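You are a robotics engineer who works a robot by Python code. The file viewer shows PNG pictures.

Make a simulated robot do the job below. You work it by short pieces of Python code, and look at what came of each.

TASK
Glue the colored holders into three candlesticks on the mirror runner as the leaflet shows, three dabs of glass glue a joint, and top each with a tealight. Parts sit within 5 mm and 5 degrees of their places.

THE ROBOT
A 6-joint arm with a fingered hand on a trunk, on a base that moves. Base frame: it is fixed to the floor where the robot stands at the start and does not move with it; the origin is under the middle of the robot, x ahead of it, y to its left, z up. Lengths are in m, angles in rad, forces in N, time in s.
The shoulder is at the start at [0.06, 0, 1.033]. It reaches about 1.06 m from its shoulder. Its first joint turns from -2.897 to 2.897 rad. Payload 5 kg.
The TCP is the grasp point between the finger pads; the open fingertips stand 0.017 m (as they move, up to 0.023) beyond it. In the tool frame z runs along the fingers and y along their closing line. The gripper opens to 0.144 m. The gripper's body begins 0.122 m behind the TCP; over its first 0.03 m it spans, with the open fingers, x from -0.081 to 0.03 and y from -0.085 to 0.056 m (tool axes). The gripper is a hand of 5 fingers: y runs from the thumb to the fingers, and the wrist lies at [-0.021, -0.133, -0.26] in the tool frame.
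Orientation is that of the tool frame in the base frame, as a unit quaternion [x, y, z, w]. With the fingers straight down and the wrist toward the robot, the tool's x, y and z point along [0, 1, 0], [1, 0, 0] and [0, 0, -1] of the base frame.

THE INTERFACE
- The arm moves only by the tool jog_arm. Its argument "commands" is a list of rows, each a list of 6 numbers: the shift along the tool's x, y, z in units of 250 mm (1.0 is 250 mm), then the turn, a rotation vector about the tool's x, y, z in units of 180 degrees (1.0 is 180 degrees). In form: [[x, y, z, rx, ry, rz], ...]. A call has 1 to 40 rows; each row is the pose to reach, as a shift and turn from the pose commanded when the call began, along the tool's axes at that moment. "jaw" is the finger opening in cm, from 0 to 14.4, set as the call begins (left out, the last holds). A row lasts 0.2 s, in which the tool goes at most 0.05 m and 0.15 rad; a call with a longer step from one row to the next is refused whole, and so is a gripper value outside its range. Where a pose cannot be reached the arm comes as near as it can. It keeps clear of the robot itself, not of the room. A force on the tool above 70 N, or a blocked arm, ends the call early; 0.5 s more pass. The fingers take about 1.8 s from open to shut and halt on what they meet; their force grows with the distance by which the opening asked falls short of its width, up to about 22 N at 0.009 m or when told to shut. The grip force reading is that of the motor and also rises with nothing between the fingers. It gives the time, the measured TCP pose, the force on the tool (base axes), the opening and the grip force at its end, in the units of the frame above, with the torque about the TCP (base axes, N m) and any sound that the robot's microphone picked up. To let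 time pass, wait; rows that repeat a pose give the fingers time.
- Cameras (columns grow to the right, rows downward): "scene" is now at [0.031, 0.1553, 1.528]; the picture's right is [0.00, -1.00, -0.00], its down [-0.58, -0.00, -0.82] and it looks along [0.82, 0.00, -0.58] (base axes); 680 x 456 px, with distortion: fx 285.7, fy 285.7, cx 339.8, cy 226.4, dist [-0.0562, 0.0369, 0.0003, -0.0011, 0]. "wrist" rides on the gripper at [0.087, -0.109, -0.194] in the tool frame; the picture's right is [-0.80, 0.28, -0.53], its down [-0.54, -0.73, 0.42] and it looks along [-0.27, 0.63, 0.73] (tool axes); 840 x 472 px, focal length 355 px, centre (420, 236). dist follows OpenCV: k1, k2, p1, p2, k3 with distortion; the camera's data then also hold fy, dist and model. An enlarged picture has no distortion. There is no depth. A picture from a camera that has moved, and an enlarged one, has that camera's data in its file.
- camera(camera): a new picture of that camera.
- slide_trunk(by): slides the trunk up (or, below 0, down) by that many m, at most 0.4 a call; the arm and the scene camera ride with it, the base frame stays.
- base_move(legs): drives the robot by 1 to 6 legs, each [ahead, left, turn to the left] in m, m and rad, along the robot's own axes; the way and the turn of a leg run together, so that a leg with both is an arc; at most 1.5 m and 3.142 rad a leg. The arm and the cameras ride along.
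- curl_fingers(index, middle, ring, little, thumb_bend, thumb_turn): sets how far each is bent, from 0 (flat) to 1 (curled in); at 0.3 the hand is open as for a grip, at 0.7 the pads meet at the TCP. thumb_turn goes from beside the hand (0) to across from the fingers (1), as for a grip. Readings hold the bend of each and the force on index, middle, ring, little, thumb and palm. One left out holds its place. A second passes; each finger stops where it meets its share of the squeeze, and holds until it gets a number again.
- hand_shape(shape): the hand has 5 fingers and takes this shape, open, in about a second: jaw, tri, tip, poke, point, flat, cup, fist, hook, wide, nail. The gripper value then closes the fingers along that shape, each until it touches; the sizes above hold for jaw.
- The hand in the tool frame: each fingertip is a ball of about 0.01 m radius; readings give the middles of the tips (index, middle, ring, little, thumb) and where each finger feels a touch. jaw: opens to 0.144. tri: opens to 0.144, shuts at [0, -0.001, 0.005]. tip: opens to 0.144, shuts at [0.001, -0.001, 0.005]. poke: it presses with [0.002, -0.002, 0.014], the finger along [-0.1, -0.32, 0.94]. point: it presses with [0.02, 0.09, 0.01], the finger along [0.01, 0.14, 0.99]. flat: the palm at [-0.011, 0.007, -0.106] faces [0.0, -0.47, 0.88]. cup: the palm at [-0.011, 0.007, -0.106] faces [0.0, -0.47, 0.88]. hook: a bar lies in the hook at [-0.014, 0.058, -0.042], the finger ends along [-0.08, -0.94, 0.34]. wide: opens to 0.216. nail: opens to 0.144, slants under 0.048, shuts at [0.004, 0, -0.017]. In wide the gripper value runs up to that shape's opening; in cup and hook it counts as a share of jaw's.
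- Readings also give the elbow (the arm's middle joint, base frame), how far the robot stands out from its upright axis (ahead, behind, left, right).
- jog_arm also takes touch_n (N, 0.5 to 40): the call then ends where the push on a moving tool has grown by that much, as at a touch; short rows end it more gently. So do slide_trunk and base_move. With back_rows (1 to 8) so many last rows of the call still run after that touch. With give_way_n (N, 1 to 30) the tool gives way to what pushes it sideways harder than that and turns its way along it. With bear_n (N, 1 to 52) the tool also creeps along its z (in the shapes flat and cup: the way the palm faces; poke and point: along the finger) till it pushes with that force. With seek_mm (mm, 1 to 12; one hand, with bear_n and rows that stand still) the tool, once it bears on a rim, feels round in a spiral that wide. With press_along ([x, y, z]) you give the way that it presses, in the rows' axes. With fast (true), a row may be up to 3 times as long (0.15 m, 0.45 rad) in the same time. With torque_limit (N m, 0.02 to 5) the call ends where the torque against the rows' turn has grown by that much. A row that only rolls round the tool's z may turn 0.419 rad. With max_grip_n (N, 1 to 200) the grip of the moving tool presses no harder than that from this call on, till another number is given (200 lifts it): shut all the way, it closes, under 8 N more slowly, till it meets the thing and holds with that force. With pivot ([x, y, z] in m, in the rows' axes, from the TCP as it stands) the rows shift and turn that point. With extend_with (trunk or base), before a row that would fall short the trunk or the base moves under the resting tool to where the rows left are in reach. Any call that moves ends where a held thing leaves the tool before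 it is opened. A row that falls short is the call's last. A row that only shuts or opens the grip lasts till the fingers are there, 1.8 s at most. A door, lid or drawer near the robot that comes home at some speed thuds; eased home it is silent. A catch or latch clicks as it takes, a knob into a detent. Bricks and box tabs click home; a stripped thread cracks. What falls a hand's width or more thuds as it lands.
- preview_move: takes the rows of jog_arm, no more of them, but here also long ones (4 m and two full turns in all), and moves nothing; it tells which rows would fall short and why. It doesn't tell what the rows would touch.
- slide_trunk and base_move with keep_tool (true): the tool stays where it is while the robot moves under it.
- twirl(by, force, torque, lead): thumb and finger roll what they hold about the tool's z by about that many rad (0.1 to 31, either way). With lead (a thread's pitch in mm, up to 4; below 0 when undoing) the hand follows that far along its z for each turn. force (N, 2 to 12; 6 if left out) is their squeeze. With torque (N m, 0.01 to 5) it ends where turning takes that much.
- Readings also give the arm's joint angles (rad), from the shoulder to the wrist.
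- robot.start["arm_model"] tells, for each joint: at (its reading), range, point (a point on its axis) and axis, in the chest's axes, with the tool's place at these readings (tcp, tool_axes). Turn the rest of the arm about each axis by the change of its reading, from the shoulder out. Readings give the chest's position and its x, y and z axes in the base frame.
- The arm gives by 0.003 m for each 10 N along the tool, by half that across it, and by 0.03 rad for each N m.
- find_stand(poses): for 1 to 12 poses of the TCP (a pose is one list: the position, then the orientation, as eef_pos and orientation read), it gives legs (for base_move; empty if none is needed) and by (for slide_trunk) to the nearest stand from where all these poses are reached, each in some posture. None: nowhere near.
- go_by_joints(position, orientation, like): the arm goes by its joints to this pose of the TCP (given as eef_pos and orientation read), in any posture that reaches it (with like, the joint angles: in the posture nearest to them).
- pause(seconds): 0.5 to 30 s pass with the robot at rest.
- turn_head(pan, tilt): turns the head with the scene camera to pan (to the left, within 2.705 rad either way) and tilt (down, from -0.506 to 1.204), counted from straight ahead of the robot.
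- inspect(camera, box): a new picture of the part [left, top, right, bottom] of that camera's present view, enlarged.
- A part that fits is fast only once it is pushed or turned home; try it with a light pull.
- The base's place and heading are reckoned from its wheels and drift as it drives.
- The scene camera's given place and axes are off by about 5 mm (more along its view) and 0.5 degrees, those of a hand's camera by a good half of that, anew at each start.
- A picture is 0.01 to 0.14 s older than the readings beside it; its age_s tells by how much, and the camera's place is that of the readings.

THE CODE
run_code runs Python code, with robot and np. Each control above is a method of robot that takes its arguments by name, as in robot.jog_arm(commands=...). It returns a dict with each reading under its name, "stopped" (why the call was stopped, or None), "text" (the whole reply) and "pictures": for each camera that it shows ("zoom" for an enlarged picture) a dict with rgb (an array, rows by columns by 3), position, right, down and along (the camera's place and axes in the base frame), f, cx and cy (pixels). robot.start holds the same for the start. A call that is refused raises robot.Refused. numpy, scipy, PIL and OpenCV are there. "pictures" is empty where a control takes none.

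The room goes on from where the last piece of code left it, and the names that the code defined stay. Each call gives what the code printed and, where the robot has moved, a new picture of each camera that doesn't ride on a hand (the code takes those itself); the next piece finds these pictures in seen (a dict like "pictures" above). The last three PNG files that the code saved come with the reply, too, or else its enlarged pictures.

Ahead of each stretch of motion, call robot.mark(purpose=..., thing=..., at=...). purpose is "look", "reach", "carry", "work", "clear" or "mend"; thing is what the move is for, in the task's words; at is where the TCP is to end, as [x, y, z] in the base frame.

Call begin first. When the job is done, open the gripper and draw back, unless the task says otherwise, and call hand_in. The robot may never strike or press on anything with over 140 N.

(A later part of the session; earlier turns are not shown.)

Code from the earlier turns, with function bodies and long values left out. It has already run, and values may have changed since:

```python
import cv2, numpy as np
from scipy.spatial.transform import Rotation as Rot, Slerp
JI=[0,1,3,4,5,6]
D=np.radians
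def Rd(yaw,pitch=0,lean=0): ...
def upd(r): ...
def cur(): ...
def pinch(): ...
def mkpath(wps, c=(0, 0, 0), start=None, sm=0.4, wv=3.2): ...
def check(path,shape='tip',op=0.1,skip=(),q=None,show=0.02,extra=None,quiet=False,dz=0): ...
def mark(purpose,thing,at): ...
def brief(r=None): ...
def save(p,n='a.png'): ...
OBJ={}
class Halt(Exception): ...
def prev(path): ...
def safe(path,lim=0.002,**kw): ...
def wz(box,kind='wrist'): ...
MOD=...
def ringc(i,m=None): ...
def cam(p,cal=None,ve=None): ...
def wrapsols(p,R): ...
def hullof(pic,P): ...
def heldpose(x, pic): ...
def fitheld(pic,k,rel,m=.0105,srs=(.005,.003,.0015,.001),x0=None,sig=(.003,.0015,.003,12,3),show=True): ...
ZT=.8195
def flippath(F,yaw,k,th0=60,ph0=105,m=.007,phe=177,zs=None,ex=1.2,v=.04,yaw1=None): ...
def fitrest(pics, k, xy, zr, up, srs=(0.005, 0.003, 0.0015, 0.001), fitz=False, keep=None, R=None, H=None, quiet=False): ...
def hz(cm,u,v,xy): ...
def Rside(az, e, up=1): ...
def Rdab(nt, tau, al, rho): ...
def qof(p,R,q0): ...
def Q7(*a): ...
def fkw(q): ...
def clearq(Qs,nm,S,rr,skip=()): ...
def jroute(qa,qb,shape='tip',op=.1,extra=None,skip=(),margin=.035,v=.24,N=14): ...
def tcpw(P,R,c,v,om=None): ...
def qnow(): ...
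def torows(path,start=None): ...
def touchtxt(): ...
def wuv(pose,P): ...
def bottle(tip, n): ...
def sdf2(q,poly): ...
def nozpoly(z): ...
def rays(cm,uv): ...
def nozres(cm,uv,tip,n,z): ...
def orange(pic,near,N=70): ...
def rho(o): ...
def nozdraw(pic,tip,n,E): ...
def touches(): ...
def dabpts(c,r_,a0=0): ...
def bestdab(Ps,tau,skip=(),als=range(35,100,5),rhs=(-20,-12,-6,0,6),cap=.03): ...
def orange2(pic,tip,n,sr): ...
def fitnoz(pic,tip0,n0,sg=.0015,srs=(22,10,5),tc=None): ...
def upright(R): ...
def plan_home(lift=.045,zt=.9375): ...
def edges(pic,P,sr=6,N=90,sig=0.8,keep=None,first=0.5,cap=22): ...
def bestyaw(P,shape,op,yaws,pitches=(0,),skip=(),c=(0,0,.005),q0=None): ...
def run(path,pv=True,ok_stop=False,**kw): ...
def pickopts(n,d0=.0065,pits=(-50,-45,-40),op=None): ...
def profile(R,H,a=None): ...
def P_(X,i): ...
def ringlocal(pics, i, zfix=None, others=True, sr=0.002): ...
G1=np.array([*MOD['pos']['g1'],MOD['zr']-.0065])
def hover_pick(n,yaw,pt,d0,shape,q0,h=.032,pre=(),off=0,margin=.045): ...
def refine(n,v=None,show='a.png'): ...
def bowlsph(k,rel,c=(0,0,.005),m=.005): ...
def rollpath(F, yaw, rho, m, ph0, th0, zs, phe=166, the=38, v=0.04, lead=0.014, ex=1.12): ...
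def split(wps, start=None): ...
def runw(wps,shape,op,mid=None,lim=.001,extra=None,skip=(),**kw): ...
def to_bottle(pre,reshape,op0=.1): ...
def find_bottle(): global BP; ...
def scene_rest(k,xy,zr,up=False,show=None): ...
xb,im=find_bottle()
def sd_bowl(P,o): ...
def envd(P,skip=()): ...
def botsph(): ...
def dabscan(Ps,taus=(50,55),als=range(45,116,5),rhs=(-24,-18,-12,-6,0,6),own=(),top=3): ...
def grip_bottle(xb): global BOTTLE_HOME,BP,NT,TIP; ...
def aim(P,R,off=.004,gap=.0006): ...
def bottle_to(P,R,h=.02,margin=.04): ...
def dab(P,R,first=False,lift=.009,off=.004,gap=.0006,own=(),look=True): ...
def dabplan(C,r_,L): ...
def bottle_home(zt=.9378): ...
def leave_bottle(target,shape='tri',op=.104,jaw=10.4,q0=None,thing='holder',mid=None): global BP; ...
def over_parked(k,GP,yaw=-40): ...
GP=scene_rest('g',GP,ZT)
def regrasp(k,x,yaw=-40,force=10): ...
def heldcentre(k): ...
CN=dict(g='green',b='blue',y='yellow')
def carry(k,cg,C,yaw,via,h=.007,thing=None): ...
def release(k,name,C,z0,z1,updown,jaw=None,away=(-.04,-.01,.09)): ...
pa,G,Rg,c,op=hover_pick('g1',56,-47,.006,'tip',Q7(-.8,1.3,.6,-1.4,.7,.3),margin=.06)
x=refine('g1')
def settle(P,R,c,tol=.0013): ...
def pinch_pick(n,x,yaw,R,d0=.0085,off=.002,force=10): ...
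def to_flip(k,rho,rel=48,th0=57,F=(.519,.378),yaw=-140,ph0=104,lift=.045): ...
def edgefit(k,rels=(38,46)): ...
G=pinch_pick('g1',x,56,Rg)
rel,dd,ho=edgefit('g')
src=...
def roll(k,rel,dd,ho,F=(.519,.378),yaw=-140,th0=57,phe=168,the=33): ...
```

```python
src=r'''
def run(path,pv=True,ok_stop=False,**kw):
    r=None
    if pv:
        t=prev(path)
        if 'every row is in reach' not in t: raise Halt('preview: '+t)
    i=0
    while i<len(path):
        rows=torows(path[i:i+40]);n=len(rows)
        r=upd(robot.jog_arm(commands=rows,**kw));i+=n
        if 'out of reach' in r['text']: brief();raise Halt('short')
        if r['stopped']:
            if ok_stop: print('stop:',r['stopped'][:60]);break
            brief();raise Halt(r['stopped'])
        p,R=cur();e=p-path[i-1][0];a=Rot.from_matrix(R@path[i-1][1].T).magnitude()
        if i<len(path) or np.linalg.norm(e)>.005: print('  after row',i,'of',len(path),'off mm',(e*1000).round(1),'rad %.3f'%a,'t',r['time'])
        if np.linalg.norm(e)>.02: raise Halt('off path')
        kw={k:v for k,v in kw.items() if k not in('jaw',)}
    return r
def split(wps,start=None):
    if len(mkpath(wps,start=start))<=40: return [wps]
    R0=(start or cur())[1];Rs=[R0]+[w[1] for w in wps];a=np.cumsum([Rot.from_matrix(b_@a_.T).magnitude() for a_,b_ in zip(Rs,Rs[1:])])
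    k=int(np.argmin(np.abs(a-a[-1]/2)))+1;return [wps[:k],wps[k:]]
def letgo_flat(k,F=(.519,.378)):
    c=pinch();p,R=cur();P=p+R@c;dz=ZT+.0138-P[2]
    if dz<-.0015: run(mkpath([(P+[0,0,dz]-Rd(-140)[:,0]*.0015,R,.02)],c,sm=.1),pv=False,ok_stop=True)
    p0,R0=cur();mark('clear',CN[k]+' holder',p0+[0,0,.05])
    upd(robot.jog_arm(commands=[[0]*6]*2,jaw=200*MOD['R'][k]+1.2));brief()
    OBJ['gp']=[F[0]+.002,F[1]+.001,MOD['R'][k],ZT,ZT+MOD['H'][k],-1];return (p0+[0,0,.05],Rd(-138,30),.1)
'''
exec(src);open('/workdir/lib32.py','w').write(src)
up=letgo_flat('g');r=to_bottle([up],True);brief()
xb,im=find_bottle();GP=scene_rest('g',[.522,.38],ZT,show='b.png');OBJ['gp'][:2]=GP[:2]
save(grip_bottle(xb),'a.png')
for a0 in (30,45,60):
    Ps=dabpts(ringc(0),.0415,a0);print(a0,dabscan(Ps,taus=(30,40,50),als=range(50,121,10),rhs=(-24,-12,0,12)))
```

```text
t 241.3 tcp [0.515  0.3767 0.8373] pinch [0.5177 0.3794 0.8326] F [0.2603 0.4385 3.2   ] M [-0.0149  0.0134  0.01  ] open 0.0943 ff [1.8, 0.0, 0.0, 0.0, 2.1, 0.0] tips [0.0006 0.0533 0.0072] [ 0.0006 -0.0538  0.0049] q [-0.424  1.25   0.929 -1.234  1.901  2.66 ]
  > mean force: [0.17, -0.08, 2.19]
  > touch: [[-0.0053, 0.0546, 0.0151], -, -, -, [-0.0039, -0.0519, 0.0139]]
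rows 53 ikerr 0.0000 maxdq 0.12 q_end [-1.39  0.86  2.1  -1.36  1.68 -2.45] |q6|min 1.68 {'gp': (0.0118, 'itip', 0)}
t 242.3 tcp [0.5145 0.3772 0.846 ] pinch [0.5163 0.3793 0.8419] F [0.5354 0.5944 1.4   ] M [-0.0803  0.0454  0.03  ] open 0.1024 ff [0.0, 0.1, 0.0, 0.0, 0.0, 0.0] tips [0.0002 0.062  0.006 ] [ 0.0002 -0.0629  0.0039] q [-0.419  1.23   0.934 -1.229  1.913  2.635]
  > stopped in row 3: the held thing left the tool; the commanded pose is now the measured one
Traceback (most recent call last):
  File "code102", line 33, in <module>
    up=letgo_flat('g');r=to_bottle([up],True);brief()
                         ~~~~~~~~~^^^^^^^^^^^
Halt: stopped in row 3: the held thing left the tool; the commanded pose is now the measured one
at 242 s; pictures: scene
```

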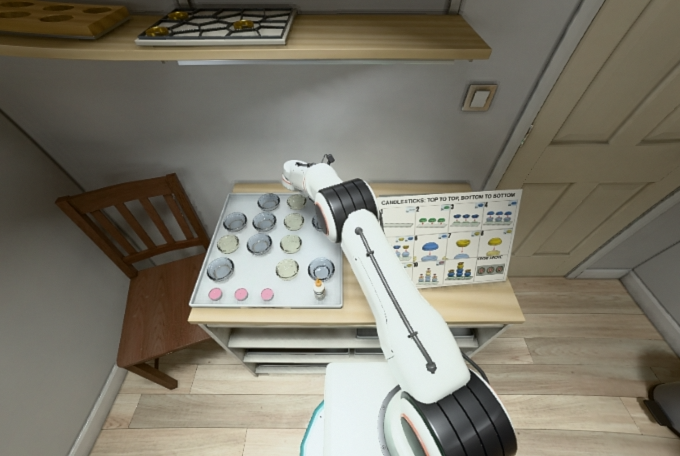

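```python
import subprocess
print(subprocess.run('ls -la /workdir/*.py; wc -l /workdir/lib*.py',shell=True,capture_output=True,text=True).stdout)
import glob
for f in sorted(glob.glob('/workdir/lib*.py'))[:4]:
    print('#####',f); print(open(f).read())
```

```text
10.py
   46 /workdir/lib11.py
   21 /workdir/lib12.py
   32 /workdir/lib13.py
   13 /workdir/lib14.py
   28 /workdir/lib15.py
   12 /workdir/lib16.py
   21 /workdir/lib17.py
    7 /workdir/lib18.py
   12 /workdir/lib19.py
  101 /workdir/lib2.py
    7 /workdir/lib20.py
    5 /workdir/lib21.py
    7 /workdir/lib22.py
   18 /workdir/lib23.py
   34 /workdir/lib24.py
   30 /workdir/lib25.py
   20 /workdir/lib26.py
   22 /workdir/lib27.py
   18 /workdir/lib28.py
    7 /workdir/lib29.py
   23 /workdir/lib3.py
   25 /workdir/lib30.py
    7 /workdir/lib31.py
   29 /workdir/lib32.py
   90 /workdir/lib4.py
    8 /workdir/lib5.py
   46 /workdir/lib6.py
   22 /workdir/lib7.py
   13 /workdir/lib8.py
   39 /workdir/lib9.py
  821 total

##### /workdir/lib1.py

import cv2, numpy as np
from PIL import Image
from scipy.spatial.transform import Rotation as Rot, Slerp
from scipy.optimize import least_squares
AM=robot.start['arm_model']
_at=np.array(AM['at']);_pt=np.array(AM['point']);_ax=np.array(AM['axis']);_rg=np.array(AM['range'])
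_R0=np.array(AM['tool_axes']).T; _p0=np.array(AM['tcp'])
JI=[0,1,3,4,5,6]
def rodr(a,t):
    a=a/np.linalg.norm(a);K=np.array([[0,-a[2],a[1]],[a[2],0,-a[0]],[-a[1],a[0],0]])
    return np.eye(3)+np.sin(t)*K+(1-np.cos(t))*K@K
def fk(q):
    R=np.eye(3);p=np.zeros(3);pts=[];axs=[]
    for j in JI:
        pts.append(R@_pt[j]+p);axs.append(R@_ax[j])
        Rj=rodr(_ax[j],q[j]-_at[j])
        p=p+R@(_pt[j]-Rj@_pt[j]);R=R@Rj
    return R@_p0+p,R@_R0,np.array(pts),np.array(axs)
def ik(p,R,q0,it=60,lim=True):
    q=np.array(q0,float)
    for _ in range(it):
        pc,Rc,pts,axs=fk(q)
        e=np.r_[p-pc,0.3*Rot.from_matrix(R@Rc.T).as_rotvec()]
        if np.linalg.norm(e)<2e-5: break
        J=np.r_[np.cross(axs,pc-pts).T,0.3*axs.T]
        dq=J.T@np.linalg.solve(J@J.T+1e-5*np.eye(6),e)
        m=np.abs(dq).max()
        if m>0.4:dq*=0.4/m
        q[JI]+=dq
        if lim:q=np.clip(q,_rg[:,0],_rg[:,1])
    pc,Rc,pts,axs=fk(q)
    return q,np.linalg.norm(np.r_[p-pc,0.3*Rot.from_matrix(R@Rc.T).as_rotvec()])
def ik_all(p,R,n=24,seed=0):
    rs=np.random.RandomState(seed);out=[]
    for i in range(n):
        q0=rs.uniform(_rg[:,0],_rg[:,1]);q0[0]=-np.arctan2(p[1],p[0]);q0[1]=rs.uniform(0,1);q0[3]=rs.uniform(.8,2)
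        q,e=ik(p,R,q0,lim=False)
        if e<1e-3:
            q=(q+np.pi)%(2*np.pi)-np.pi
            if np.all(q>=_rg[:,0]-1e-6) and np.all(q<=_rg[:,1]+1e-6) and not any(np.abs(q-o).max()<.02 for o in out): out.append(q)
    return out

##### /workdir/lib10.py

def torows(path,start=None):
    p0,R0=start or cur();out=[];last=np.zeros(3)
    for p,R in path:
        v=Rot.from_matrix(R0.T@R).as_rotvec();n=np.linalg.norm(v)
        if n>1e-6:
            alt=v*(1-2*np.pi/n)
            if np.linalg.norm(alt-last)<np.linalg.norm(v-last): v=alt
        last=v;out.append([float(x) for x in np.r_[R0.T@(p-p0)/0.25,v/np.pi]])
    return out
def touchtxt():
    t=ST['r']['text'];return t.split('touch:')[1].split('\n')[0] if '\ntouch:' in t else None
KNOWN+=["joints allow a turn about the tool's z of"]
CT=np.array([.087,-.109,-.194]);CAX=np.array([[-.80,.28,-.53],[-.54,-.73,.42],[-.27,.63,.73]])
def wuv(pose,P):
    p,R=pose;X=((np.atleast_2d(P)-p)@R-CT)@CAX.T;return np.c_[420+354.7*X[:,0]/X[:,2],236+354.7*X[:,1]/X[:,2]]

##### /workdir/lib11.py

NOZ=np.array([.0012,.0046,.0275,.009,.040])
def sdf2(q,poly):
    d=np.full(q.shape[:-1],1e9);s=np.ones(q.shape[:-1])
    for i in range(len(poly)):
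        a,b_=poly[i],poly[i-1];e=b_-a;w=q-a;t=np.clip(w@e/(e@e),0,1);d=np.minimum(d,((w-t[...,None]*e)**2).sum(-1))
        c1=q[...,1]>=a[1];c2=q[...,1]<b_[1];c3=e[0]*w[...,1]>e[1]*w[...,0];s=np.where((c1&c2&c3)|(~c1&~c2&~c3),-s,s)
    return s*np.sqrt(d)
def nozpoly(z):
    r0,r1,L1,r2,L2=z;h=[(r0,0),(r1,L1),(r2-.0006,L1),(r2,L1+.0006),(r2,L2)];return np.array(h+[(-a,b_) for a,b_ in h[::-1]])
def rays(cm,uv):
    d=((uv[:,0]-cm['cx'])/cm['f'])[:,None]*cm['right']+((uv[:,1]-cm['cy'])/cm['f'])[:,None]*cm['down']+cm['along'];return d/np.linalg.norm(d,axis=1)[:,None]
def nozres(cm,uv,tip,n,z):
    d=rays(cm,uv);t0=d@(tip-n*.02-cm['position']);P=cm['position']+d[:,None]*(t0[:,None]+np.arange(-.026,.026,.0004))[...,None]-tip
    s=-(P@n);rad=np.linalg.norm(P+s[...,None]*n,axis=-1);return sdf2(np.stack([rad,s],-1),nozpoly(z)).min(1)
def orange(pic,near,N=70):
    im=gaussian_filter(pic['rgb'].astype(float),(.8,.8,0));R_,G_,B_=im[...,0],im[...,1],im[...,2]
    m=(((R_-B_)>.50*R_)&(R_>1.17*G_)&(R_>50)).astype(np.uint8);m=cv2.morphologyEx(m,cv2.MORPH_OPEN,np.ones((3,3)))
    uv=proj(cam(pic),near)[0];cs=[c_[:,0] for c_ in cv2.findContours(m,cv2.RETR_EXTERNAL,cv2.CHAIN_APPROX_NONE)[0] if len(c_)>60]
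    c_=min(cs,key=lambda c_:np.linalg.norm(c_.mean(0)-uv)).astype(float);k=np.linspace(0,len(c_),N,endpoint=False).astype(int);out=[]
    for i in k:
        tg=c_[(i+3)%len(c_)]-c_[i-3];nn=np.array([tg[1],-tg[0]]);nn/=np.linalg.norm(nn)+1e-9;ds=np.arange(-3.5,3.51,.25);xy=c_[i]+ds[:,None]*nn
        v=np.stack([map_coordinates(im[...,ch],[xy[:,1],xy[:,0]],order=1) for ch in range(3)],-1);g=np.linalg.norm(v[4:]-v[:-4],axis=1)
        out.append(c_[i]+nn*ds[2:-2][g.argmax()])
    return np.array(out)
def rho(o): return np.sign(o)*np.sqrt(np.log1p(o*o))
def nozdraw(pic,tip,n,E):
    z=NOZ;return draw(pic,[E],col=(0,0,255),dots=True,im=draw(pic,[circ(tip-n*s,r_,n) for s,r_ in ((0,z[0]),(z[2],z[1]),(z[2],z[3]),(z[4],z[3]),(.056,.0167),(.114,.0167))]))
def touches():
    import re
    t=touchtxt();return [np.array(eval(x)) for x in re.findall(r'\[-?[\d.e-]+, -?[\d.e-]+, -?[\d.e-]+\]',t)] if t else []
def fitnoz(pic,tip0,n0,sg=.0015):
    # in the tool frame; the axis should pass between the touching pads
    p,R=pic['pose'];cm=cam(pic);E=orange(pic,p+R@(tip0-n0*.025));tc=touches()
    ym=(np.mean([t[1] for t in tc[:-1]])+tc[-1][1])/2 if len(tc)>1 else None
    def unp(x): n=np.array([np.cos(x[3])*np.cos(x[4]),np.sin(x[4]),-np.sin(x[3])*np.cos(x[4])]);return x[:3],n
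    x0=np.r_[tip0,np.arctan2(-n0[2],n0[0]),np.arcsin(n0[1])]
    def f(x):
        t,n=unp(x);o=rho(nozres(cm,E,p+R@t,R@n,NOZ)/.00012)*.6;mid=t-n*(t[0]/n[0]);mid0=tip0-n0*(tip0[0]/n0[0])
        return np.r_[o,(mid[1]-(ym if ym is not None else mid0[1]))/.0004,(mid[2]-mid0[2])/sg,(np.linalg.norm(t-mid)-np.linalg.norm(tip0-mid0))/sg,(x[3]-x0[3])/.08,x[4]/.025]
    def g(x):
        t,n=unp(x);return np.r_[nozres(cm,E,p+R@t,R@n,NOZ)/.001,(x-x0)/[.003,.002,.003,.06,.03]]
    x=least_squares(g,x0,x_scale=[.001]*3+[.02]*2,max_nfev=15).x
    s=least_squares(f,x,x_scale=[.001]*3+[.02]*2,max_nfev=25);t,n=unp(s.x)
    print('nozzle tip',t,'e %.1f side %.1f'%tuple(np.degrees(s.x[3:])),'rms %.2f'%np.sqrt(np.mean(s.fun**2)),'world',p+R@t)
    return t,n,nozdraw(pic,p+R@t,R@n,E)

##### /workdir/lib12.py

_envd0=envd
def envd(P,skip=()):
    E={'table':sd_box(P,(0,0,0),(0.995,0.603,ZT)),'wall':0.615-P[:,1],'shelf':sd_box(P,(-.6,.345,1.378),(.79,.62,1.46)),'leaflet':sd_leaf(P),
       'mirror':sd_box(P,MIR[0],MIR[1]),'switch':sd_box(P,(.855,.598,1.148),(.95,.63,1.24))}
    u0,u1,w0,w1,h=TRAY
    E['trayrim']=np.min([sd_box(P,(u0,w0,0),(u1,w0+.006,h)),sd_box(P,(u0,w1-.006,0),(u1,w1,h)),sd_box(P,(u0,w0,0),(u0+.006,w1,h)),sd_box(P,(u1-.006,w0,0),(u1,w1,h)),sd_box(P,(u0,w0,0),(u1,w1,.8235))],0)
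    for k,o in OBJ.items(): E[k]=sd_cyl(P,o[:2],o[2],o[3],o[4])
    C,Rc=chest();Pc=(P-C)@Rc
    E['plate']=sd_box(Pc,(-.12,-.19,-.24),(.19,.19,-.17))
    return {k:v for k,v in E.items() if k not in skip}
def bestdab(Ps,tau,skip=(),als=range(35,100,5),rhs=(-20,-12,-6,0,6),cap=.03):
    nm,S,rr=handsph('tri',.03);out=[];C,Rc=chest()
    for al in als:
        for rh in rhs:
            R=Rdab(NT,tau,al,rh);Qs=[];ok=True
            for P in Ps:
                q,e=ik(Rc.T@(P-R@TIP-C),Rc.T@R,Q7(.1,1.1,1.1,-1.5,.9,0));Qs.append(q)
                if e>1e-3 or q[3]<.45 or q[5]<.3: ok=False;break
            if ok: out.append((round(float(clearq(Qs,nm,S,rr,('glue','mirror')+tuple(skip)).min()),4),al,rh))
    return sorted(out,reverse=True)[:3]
at 242 s; pictures: none, as the robot has not moved
```

```python
import ast,re
src={}
files=sorted(glob.glob('/workdir/lib*.py'),key=lambda f:int(re.findall(r'lib(\d+)',f)[0]))
for f in files:
    t=open(f).read()
    for n in ast.parse(t).body:
        if isinstance(n,ast.FunctionDef): src[n.name]=(f,ast.get_source_segment(t,n))
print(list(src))
def show(*names):
    for n in names: print(src[n][1] if n in src else '?? '+n)
show('Rd','Rside','Rdab','cur','tips','pinch','upd','brief','mark','mkpath','tcpw','check','safe','prev','run','runw','jroute','qof','Q7','qnow','settle','bestyaw','clearq','handsph')
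```

```text
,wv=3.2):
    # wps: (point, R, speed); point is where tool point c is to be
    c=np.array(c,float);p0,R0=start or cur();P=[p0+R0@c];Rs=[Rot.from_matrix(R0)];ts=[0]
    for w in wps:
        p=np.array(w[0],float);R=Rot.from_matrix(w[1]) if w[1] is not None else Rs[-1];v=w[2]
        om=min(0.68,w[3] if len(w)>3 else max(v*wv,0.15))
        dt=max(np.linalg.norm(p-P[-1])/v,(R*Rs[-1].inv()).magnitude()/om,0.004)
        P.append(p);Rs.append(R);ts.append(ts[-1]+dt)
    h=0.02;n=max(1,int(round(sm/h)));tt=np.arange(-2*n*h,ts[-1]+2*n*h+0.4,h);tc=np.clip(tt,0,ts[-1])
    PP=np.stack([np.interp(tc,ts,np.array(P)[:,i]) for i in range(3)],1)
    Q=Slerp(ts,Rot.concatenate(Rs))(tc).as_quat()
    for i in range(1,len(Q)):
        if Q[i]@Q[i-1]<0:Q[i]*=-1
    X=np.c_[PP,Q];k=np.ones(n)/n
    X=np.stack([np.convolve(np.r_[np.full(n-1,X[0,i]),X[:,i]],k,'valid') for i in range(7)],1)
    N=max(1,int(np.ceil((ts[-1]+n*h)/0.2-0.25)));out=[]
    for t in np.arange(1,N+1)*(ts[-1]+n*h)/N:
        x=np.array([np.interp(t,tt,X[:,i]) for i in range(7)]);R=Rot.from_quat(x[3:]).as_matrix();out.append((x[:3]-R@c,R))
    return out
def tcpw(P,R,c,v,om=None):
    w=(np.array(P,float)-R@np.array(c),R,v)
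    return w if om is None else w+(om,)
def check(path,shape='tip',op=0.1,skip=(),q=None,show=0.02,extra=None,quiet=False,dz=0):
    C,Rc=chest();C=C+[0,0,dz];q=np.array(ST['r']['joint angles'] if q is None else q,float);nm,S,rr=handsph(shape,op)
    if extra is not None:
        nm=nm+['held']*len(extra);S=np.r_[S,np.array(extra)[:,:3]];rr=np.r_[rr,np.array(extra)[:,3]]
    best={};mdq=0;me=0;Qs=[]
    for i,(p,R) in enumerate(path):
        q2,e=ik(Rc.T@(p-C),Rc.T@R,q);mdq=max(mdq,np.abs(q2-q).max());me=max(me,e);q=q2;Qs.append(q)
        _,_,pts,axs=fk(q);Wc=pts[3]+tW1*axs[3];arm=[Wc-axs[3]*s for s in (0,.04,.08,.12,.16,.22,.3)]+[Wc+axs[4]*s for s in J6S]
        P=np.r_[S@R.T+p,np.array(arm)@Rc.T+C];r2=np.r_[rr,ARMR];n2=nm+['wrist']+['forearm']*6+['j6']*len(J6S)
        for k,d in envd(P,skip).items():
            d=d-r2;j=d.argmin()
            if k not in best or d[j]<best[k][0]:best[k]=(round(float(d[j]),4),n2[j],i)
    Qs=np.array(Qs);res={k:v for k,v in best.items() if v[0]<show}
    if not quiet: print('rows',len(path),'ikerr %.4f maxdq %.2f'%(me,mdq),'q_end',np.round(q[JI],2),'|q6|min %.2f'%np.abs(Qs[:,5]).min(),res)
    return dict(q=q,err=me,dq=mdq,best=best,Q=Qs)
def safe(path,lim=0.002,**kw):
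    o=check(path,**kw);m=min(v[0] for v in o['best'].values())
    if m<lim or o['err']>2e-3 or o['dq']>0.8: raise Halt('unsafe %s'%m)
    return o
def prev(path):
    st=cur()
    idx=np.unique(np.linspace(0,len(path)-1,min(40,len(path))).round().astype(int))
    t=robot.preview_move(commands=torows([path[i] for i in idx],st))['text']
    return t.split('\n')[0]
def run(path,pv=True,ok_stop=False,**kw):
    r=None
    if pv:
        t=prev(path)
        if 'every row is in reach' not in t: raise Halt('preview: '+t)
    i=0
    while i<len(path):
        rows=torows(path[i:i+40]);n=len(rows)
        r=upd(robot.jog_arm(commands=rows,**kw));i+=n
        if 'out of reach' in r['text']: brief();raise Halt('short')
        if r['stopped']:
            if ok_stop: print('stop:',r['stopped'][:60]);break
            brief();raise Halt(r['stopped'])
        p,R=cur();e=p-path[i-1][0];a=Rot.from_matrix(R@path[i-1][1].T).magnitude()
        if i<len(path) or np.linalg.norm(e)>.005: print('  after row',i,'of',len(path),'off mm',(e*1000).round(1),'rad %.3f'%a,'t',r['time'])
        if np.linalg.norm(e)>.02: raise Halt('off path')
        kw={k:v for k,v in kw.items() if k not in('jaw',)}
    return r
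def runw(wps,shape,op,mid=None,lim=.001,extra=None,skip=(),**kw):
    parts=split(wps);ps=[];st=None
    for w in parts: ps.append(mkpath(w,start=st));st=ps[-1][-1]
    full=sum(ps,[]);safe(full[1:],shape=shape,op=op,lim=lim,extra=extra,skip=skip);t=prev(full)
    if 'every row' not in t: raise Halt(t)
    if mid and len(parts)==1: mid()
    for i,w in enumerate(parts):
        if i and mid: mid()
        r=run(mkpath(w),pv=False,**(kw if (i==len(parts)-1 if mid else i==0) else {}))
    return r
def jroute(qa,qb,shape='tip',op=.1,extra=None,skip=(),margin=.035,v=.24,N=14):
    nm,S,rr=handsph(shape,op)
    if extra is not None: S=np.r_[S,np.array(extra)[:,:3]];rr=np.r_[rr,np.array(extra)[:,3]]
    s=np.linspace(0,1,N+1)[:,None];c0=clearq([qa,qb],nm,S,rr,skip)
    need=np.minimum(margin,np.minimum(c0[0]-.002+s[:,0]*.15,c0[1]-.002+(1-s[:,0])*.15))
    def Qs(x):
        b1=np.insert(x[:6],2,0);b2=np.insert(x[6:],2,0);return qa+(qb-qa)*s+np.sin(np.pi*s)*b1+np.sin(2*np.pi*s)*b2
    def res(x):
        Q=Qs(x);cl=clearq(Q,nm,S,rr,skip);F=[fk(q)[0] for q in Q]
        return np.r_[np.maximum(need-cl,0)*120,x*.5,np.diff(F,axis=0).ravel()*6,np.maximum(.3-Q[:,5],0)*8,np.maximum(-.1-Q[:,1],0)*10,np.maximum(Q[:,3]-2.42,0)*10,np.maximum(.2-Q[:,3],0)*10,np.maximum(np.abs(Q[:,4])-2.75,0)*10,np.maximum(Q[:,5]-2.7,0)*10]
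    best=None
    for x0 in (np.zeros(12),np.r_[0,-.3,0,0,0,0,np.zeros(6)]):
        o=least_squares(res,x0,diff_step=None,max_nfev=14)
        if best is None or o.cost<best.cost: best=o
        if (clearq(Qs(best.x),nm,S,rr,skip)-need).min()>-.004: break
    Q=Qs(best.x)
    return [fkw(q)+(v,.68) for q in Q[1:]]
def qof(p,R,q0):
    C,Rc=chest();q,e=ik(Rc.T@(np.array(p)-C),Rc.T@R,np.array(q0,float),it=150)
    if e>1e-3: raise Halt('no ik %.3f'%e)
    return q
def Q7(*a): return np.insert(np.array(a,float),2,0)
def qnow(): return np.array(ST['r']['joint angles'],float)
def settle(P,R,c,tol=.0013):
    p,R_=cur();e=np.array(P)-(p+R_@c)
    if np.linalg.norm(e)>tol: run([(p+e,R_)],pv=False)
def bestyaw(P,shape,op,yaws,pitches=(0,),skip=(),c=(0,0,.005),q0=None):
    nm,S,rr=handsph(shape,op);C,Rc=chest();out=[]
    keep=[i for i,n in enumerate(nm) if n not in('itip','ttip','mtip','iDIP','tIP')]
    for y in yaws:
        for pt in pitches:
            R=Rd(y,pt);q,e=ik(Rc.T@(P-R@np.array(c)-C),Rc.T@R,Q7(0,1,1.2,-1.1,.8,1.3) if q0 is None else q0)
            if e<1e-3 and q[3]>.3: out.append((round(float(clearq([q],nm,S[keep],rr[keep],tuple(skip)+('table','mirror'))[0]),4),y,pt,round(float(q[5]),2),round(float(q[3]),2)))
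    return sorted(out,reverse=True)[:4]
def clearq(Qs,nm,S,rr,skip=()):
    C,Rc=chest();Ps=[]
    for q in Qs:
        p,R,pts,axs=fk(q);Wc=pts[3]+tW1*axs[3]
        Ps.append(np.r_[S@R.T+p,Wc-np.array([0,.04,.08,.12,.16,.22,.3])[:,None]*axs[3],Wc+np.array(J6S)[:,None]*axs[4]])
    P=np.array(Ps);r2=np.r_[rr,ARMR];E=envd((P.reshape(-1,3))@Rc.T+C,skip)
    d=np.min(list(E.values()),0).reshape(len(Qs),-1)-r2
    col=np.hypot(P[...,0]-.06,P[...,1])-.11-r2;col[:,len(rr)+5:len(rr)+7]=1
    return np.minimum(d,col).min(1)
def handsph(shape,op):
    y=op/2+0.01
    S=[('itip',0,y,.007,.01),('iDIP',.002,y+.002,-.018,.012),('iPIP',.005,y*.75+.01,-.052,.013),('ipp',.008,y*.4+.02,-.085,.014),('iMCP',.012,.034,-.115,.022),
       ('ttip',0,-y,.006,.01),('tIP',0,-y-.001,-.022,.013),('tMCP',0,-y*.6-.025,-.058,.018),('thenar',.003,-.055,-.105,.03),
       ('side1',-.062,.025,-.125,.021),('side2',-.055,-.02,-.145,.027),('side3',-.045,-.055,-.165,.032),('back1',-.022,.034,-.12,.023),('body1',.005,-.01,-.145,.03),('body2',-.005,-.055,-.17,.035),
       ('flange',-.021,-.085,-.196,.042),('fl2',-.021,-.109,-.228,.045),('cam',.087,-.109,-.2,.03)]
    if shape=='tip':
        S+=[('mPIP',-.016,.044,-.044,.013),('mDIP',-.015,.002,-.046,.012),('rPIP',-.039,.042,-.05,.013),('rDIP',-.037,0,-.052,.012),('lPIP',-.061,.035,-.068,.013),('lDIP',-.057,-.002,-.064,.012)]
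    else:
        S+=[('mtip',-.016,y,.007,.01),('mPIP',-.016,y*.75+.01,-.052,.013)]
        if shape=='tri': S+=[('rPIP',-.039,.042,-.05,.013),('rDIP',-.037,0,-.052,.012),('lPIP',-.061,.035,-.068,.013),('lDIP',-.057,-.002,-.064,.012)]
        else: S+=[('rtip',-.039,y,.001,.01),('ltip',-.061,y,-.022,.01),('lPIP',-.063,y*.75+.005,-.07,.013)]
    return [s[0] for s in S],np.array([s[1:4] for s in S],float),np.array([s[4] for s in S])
at 242 s; pictures: none, as the robot has not moved
```

```python
show('to_bottle','find_bottle','grip_bottle','dabscan','dabpts','dabplan','bottle_to','dab','bottle_home','leave_bottle','over_parked','regrasp','carry','release','heldcentre','ringlocal','scene_rest')
```

```text
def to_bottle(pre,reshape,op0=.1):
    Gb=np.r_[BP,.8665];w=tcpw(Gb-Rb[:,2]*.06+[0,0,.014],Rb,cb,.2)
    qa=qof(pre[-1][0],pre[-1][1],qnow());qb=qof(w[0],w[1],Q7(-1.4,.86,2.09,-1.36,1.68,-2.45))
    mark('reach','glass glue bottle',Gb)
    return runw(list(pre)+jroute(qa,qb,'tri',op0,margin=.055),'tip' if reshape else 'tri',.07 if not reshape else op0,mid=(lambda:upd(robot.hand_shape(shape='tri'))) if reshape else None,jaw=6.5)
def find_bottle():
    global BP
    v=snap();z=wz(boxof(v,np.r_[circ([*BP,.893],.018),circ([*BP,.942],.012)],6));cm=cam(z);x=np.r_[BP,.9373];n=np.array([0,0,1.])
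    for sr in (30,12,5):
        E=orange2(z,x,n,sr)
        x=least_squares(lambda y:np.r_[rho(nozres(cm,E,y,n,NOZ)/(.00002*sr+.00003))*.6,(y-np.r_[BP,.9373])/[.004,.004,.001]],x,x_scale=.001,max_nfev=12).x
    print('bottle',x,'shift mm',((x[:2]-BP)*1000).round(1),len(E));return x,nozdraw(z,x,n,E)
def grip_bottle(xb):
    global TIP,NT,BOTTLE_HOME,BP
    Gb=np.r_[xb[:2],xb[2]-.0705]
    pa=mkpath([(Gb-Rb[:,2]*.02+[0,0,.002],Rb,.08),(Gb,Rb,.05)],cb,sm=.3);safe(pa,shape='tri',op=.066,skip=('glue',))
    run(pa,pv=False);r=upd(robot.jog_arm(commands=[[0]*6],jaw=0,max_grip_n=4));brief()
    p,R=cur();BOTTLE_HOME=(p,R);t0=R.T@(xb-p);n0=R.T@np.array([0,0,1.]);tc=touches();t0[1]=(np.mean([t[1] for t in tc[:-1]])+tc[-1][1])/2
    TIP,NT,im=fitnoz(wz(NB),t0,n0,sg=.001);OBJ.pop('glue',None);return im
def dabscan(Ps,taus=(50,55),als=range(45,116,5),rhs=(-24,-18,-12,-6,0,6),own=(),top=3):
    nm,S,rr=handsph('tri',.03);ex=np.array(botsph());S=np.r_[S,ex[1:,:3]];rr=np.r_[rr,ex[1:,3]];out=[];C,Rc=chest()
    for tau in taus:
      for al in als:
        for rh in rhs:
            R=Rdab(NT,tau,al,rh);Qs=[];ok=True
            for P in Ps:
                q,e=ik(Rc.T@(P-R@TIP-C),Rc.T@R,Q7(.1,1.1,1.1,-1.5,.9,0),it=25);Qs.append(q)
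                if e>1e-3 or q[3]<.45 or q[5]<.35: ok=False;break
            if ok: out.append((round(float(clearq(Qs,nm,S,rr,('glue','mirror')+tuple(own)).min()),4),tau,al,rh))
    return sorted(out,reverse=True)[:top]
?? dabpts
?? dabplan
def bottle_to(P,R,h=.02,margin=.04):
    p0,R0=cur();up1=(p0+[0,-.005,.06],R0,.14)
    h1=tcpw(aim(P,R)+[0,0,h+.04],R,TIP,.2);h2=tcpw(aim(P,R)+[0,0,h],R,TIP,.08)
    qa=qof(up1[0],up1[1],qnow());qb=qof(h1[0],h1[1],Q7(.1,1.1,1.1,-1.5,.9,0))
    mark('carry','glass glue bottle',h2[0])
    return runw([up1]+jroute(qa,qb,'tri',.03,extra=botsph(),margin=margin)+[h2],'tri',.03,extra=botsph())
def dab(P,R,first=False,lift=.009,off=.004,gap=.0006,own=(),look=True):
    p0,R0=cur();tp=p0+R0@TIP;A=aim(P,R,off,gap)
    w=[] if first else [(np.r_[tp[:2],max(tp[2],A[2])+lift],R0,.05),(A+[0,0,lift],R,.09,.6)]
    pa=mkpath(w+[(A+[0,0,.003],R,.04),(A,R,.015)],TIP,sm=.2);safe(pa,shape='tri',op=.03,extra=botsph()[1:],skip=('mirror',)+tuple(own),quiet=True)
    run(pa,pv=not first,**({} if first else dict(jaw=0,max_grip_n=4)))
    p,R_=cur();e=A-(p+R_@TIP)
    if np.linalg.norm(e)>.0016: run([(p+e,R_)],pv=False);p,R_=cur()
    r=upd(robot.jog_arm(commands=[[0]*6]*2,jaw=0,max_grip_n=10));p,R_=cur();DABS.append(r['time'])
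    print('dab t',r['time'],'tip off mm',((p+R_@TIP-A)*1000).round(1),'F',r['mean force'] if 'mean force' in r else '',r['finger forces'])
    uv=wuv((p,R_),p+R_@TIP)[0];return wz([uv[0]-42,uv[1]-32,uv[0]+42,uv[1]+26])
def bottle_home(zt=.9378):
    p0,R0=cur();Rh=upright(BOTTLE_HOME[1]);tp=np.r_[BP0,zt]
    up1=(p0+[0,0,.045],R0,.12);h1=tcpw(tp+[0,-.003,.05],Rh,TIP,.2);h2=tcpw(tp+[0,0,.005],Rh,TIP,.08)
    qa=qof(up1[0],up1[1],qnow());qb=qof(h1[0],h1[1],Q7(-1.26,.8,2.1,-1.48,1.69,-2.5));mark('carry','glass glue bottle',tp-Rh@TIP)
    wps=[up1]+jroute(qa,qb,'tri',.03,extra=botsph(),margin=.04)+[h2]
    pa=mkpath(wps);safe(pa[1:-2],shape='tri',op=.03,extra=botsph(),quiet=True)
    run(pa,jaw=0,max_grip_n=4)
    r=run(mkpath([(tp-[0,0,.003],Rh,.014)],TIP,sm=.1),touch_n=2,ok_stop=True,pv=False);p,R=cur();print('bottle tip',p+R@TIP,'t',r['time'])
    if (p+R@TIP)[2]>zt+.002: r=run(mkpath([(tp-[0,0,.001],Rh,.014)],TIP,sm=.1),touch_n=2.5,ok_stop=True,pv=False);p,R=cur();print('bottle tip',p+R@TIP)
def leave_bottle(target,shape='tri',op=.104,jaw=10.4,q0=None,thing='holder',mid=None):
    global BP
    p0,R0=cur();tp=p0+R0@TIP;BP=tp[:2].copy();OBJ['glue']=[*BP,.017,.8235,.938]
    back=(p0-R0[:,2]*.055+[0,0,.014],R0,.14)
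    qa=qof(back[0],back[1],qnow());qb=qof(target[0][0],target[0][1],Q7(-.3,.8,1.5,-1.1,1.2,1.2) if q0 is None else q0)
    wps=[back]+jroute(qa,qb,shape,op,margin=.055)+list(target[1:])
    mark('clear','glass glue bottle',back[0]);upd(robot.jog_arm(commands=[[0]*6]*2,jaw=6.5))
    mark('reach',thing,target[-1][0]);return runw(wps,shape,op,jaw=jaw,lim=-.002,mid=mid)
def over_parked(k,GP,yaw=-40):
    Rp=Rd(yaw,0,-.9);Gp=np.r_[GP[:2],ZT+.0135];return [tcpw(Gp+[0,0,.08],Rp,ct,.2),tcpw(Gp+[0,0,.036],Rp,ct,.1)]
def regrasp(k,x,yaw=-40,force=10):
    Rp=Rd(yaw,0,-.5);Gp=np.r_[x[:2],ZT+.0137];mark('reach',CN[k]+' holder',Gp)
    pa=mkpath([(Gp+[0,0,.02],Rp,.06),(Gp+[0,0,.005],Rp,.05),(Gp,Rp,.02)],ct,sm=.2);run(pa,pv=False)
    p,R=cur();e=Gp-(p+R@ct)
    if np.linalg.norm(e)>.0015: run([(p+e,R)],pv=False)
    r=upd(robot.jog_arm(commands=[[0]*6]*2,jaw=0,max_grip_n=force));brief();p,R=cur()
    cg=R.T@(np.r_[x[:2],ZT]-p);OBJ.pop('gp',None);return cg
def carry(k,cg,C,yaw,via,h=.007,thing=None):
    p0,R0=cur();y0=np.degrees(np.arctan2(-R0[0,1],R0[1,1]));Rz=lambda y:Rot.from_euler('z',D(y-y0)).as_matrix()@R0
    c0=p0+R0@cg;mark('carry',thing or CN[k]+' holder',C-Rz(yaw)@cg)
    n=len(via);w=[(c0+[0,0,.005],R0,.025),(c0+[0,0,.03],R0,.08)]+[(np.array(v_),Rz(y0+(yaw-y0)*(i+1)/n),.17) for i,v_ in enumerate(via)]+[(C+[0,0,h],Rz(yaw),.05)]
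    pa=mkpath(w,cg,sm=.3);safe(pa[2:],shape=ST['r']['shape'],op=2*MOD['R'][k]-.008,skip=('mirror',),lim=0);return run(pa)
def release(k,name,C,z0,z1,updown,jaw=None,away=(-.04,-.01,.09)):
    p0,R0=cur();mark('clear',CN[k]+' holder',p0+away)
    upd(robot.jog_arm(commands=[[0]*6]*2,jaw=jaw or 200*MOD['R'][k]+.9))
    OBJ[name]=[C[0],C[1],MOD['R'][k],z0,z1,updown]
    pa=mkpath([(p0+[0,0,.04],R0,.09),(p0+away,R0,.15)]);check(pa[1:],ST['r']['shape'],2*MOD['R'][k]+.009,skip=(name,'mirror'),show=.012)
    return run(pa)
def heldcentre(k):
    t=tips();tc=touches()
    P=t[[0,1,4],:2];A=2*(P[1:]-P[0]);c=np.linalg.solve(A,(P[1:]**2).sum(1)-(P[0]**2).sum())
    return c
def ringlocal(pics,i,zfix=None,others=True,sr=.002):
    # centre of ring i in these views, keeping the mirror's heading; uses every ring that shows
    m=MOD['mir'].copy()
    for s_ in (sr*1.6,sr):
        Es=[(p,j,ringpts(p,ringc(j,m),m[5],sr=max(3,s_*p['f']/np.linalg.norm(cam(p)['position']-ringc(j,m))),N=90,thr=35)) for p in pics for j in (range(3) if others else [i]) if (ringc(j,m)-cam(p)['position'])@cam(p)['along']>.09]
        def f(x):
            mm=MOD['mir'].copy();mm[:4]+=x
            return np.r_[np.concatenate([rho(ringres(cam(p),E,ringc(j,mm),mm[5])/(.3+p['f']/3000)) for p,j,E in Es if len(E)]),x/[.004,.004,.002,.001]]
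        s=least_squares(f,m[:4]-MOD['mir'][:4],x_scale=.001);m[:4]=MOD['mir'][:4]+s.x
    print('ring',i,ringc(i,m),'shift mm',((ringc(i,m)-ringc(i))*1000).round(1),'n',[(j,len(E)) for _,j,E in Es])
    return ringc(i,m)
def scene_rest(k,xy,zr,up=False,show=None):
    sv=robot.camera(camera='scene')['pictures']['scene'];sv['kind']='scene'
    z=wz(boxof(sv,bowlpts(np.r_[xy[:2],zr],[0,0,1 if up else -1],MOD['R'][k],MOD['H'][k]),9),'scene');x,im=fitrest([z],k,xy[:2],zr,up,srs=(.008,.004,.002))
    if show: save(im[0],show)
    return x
at 242 s; pictures: none, as the robot has not moved
```

```python
show('hover_pick','refine','pinch_pick','to_flip','edgefit','roll','letgo_flat','pickopts','fitrest','fitheld','bowlpts','hullof','wz','boxof','snap','draw','save')
```

```text
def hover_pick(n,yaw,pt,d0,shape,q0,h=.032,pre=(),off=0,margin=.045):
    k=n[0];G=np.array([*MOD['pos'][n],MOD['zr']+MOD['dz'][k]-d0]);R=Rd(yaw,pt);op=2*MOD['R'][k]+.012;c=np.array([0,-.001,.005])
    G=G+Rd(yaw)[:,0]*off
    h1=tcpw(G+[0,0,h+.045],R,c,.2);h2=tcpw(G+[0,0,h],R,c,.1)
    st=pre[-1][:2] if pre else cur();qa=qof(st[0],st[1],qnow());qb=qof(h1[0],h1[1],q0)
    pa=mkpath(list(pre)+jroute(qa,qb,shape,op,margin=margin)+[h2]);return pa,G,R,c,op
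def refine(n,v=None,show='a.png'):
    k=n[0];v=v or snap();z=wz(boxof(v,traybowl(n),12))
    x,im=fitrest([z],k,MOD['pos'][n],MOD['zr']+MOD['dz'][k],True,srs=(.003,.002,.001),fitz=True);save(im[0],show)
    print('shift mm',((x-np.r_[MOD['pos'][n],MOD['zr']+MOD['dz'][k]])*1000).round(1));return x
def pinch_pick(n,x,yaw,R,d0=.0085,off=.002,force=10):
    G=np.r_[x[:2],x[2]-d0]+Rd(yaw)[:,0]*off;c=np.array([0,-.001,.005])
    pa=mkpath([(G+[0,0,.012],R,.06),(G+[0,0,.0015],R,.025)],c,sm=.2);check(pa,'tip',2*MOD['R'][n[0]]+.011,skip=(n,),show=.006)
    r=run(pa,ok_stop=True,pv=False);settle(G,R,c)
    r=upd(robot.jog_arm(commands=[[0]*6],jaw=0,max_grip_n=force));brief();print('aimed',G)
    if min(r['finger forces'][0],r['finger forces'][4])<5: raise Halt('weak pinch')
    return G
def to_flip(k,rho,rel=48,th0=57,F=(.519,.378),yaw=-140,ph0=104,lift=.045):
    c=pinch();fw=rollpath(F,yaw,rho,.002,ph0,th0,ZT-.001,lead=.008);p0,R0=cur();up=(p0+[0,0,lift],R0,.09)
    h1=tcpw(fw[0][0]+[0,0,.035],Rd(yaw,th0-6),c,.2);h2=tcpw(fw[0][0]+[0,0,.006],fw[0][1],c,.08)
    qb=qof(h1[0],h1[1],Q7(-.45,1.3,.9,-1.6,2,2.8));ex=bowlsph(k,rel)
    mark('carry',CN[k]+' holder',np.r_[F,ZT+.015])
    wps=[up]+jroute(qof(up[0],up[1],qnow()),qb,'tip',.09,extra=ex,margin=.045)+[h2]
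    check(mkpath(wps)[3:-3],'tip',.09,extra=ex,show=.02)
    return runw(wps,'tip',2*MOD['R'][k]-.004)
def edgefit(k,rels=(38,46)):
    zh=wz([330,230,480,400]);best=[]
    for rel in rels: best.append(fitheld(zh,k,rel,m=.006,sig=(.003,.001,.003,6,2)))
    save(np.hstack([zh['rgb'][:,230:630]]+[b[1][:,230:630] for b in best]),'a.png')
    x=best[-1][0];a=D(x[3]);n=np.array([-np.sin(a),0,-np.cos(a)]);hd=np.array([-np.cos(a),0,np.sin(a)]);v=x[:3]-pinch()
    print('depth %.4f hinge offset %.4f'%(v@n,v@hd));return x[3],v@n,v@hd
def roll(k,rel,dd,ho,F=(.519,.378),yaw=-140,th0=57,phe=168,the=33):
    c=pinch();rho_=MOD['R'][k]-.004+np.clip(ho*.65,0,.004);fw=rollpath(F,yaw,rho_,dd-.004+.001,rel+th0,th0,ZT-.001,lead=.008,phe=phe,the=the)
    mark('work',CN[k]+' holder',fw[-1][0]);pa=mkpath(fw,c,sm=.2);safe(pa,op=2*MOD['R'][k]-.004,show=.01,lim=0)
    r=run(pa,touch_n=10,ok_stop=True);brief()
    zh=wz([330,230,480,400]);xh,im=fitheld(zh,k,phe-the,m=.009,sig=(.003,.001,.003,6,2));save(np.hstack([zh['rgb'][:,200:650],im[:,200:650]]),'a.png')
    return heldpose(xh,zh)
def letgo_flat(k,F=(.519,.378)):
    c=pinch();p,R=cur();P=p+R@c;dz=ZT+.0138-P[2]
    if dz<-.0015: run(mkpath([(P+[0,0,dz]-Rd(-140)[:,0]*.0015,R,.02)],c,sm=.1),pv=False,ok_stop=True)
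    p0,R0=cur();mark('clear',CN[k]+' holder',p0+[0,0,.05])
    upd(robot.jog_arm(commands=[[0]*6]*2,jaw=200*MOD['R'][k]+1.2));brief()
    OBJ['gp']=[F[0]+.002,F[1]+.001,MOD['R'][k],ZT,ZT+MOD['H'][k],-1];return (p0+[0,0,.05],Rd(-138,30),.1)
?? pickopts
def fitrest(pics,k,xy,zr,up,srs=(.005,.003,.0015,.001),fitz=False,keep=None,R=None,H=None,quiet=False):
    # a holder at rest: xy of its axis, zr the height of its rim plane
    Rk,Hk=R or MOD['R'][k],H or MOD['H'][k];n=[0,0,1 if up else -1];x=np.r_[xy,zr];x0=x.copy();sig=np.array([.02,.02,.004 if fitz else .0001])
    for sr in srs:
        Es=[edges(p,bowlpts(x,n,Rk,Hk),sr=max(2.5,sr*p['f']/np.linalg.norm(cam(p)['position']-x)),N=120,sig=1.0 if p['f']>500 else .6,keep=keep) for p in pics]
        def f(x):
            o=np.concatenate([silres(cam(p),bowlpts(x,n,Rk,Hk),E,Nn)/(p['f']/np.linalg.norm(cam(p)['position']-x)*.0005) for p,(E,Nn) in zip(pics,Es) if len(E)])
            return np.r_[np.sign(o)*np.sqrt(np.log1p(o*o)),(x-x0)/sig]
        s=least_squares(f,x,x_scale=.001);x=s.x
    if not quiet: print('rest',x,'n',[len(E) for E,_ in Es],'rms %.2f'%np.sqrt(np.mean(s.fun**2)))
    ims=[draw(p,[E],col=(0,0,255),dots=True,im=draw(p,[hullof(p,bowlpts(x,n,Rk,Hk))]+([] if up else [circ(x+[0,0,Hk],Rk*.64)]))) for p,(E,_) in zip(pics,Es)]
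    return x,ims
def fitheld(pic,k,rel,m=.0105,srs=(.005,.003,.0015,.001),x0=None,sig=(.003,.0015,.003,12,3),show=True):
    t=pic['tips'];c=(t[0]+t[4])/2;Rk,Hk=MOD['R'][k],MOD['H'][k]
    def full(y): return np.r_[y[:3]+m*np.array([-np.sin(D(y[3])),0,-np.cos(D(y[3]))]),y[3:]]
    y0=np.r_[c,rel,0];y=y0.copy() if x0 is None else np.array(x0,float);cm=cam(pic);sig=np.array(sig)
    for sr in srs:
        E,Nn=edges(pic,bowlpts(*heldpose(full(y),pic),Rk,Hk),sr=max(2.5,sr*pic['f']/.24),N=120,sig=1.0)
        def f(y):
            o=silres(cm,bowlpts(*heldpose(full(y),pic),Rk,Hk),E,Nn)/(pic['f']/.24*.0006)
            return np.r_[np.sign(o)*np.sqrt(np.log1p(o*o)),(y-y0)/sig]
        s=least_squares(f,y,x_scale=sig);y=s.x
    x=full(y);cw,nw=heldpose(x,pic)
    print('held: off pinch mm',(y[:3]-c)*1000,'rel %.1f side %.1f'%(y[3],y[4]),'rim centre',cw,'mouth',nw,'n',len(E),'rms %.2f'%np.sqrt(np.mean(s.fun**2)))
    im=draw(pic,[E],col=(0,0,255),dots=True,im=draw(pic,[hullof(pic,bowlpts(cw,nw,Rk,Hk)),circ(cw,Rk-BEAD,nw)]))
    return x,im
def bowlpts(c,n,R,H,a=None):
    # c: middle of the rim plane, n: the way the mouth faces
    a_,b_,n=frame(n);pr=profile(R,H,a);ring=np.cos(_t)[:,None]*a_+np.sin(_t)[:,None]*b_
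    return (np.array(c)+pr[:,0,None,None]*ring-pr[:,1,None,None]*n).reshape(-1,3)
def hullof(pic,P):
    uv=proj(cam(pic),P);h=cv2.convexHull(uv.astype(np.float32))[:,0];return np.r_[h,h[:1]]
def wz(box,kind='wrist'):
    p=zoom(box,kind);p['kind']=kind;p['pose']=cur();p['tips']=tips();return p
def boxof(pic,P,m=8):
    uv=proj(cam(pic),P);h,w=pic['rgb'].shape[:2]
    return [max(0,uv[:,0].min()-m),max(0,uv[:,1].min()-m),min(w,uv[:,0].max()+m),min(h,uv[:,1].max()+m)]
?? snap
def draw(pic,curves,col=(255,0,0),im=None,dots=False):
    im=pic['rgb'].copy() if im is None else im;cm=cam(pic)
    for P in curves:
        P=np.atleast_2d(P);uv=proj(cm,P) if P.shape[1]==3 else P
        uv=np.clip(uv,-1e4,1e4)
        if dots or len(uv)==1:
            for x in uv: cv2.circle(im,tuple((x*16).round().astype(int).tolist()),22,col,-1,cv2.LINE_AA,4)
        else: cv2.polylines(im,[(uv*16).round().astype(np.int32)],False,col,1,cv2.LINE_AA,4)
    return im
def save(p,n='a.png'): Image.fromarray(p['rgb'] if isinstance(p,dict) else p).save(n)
at 242 s; pictures: none, as the robot has not moved
```

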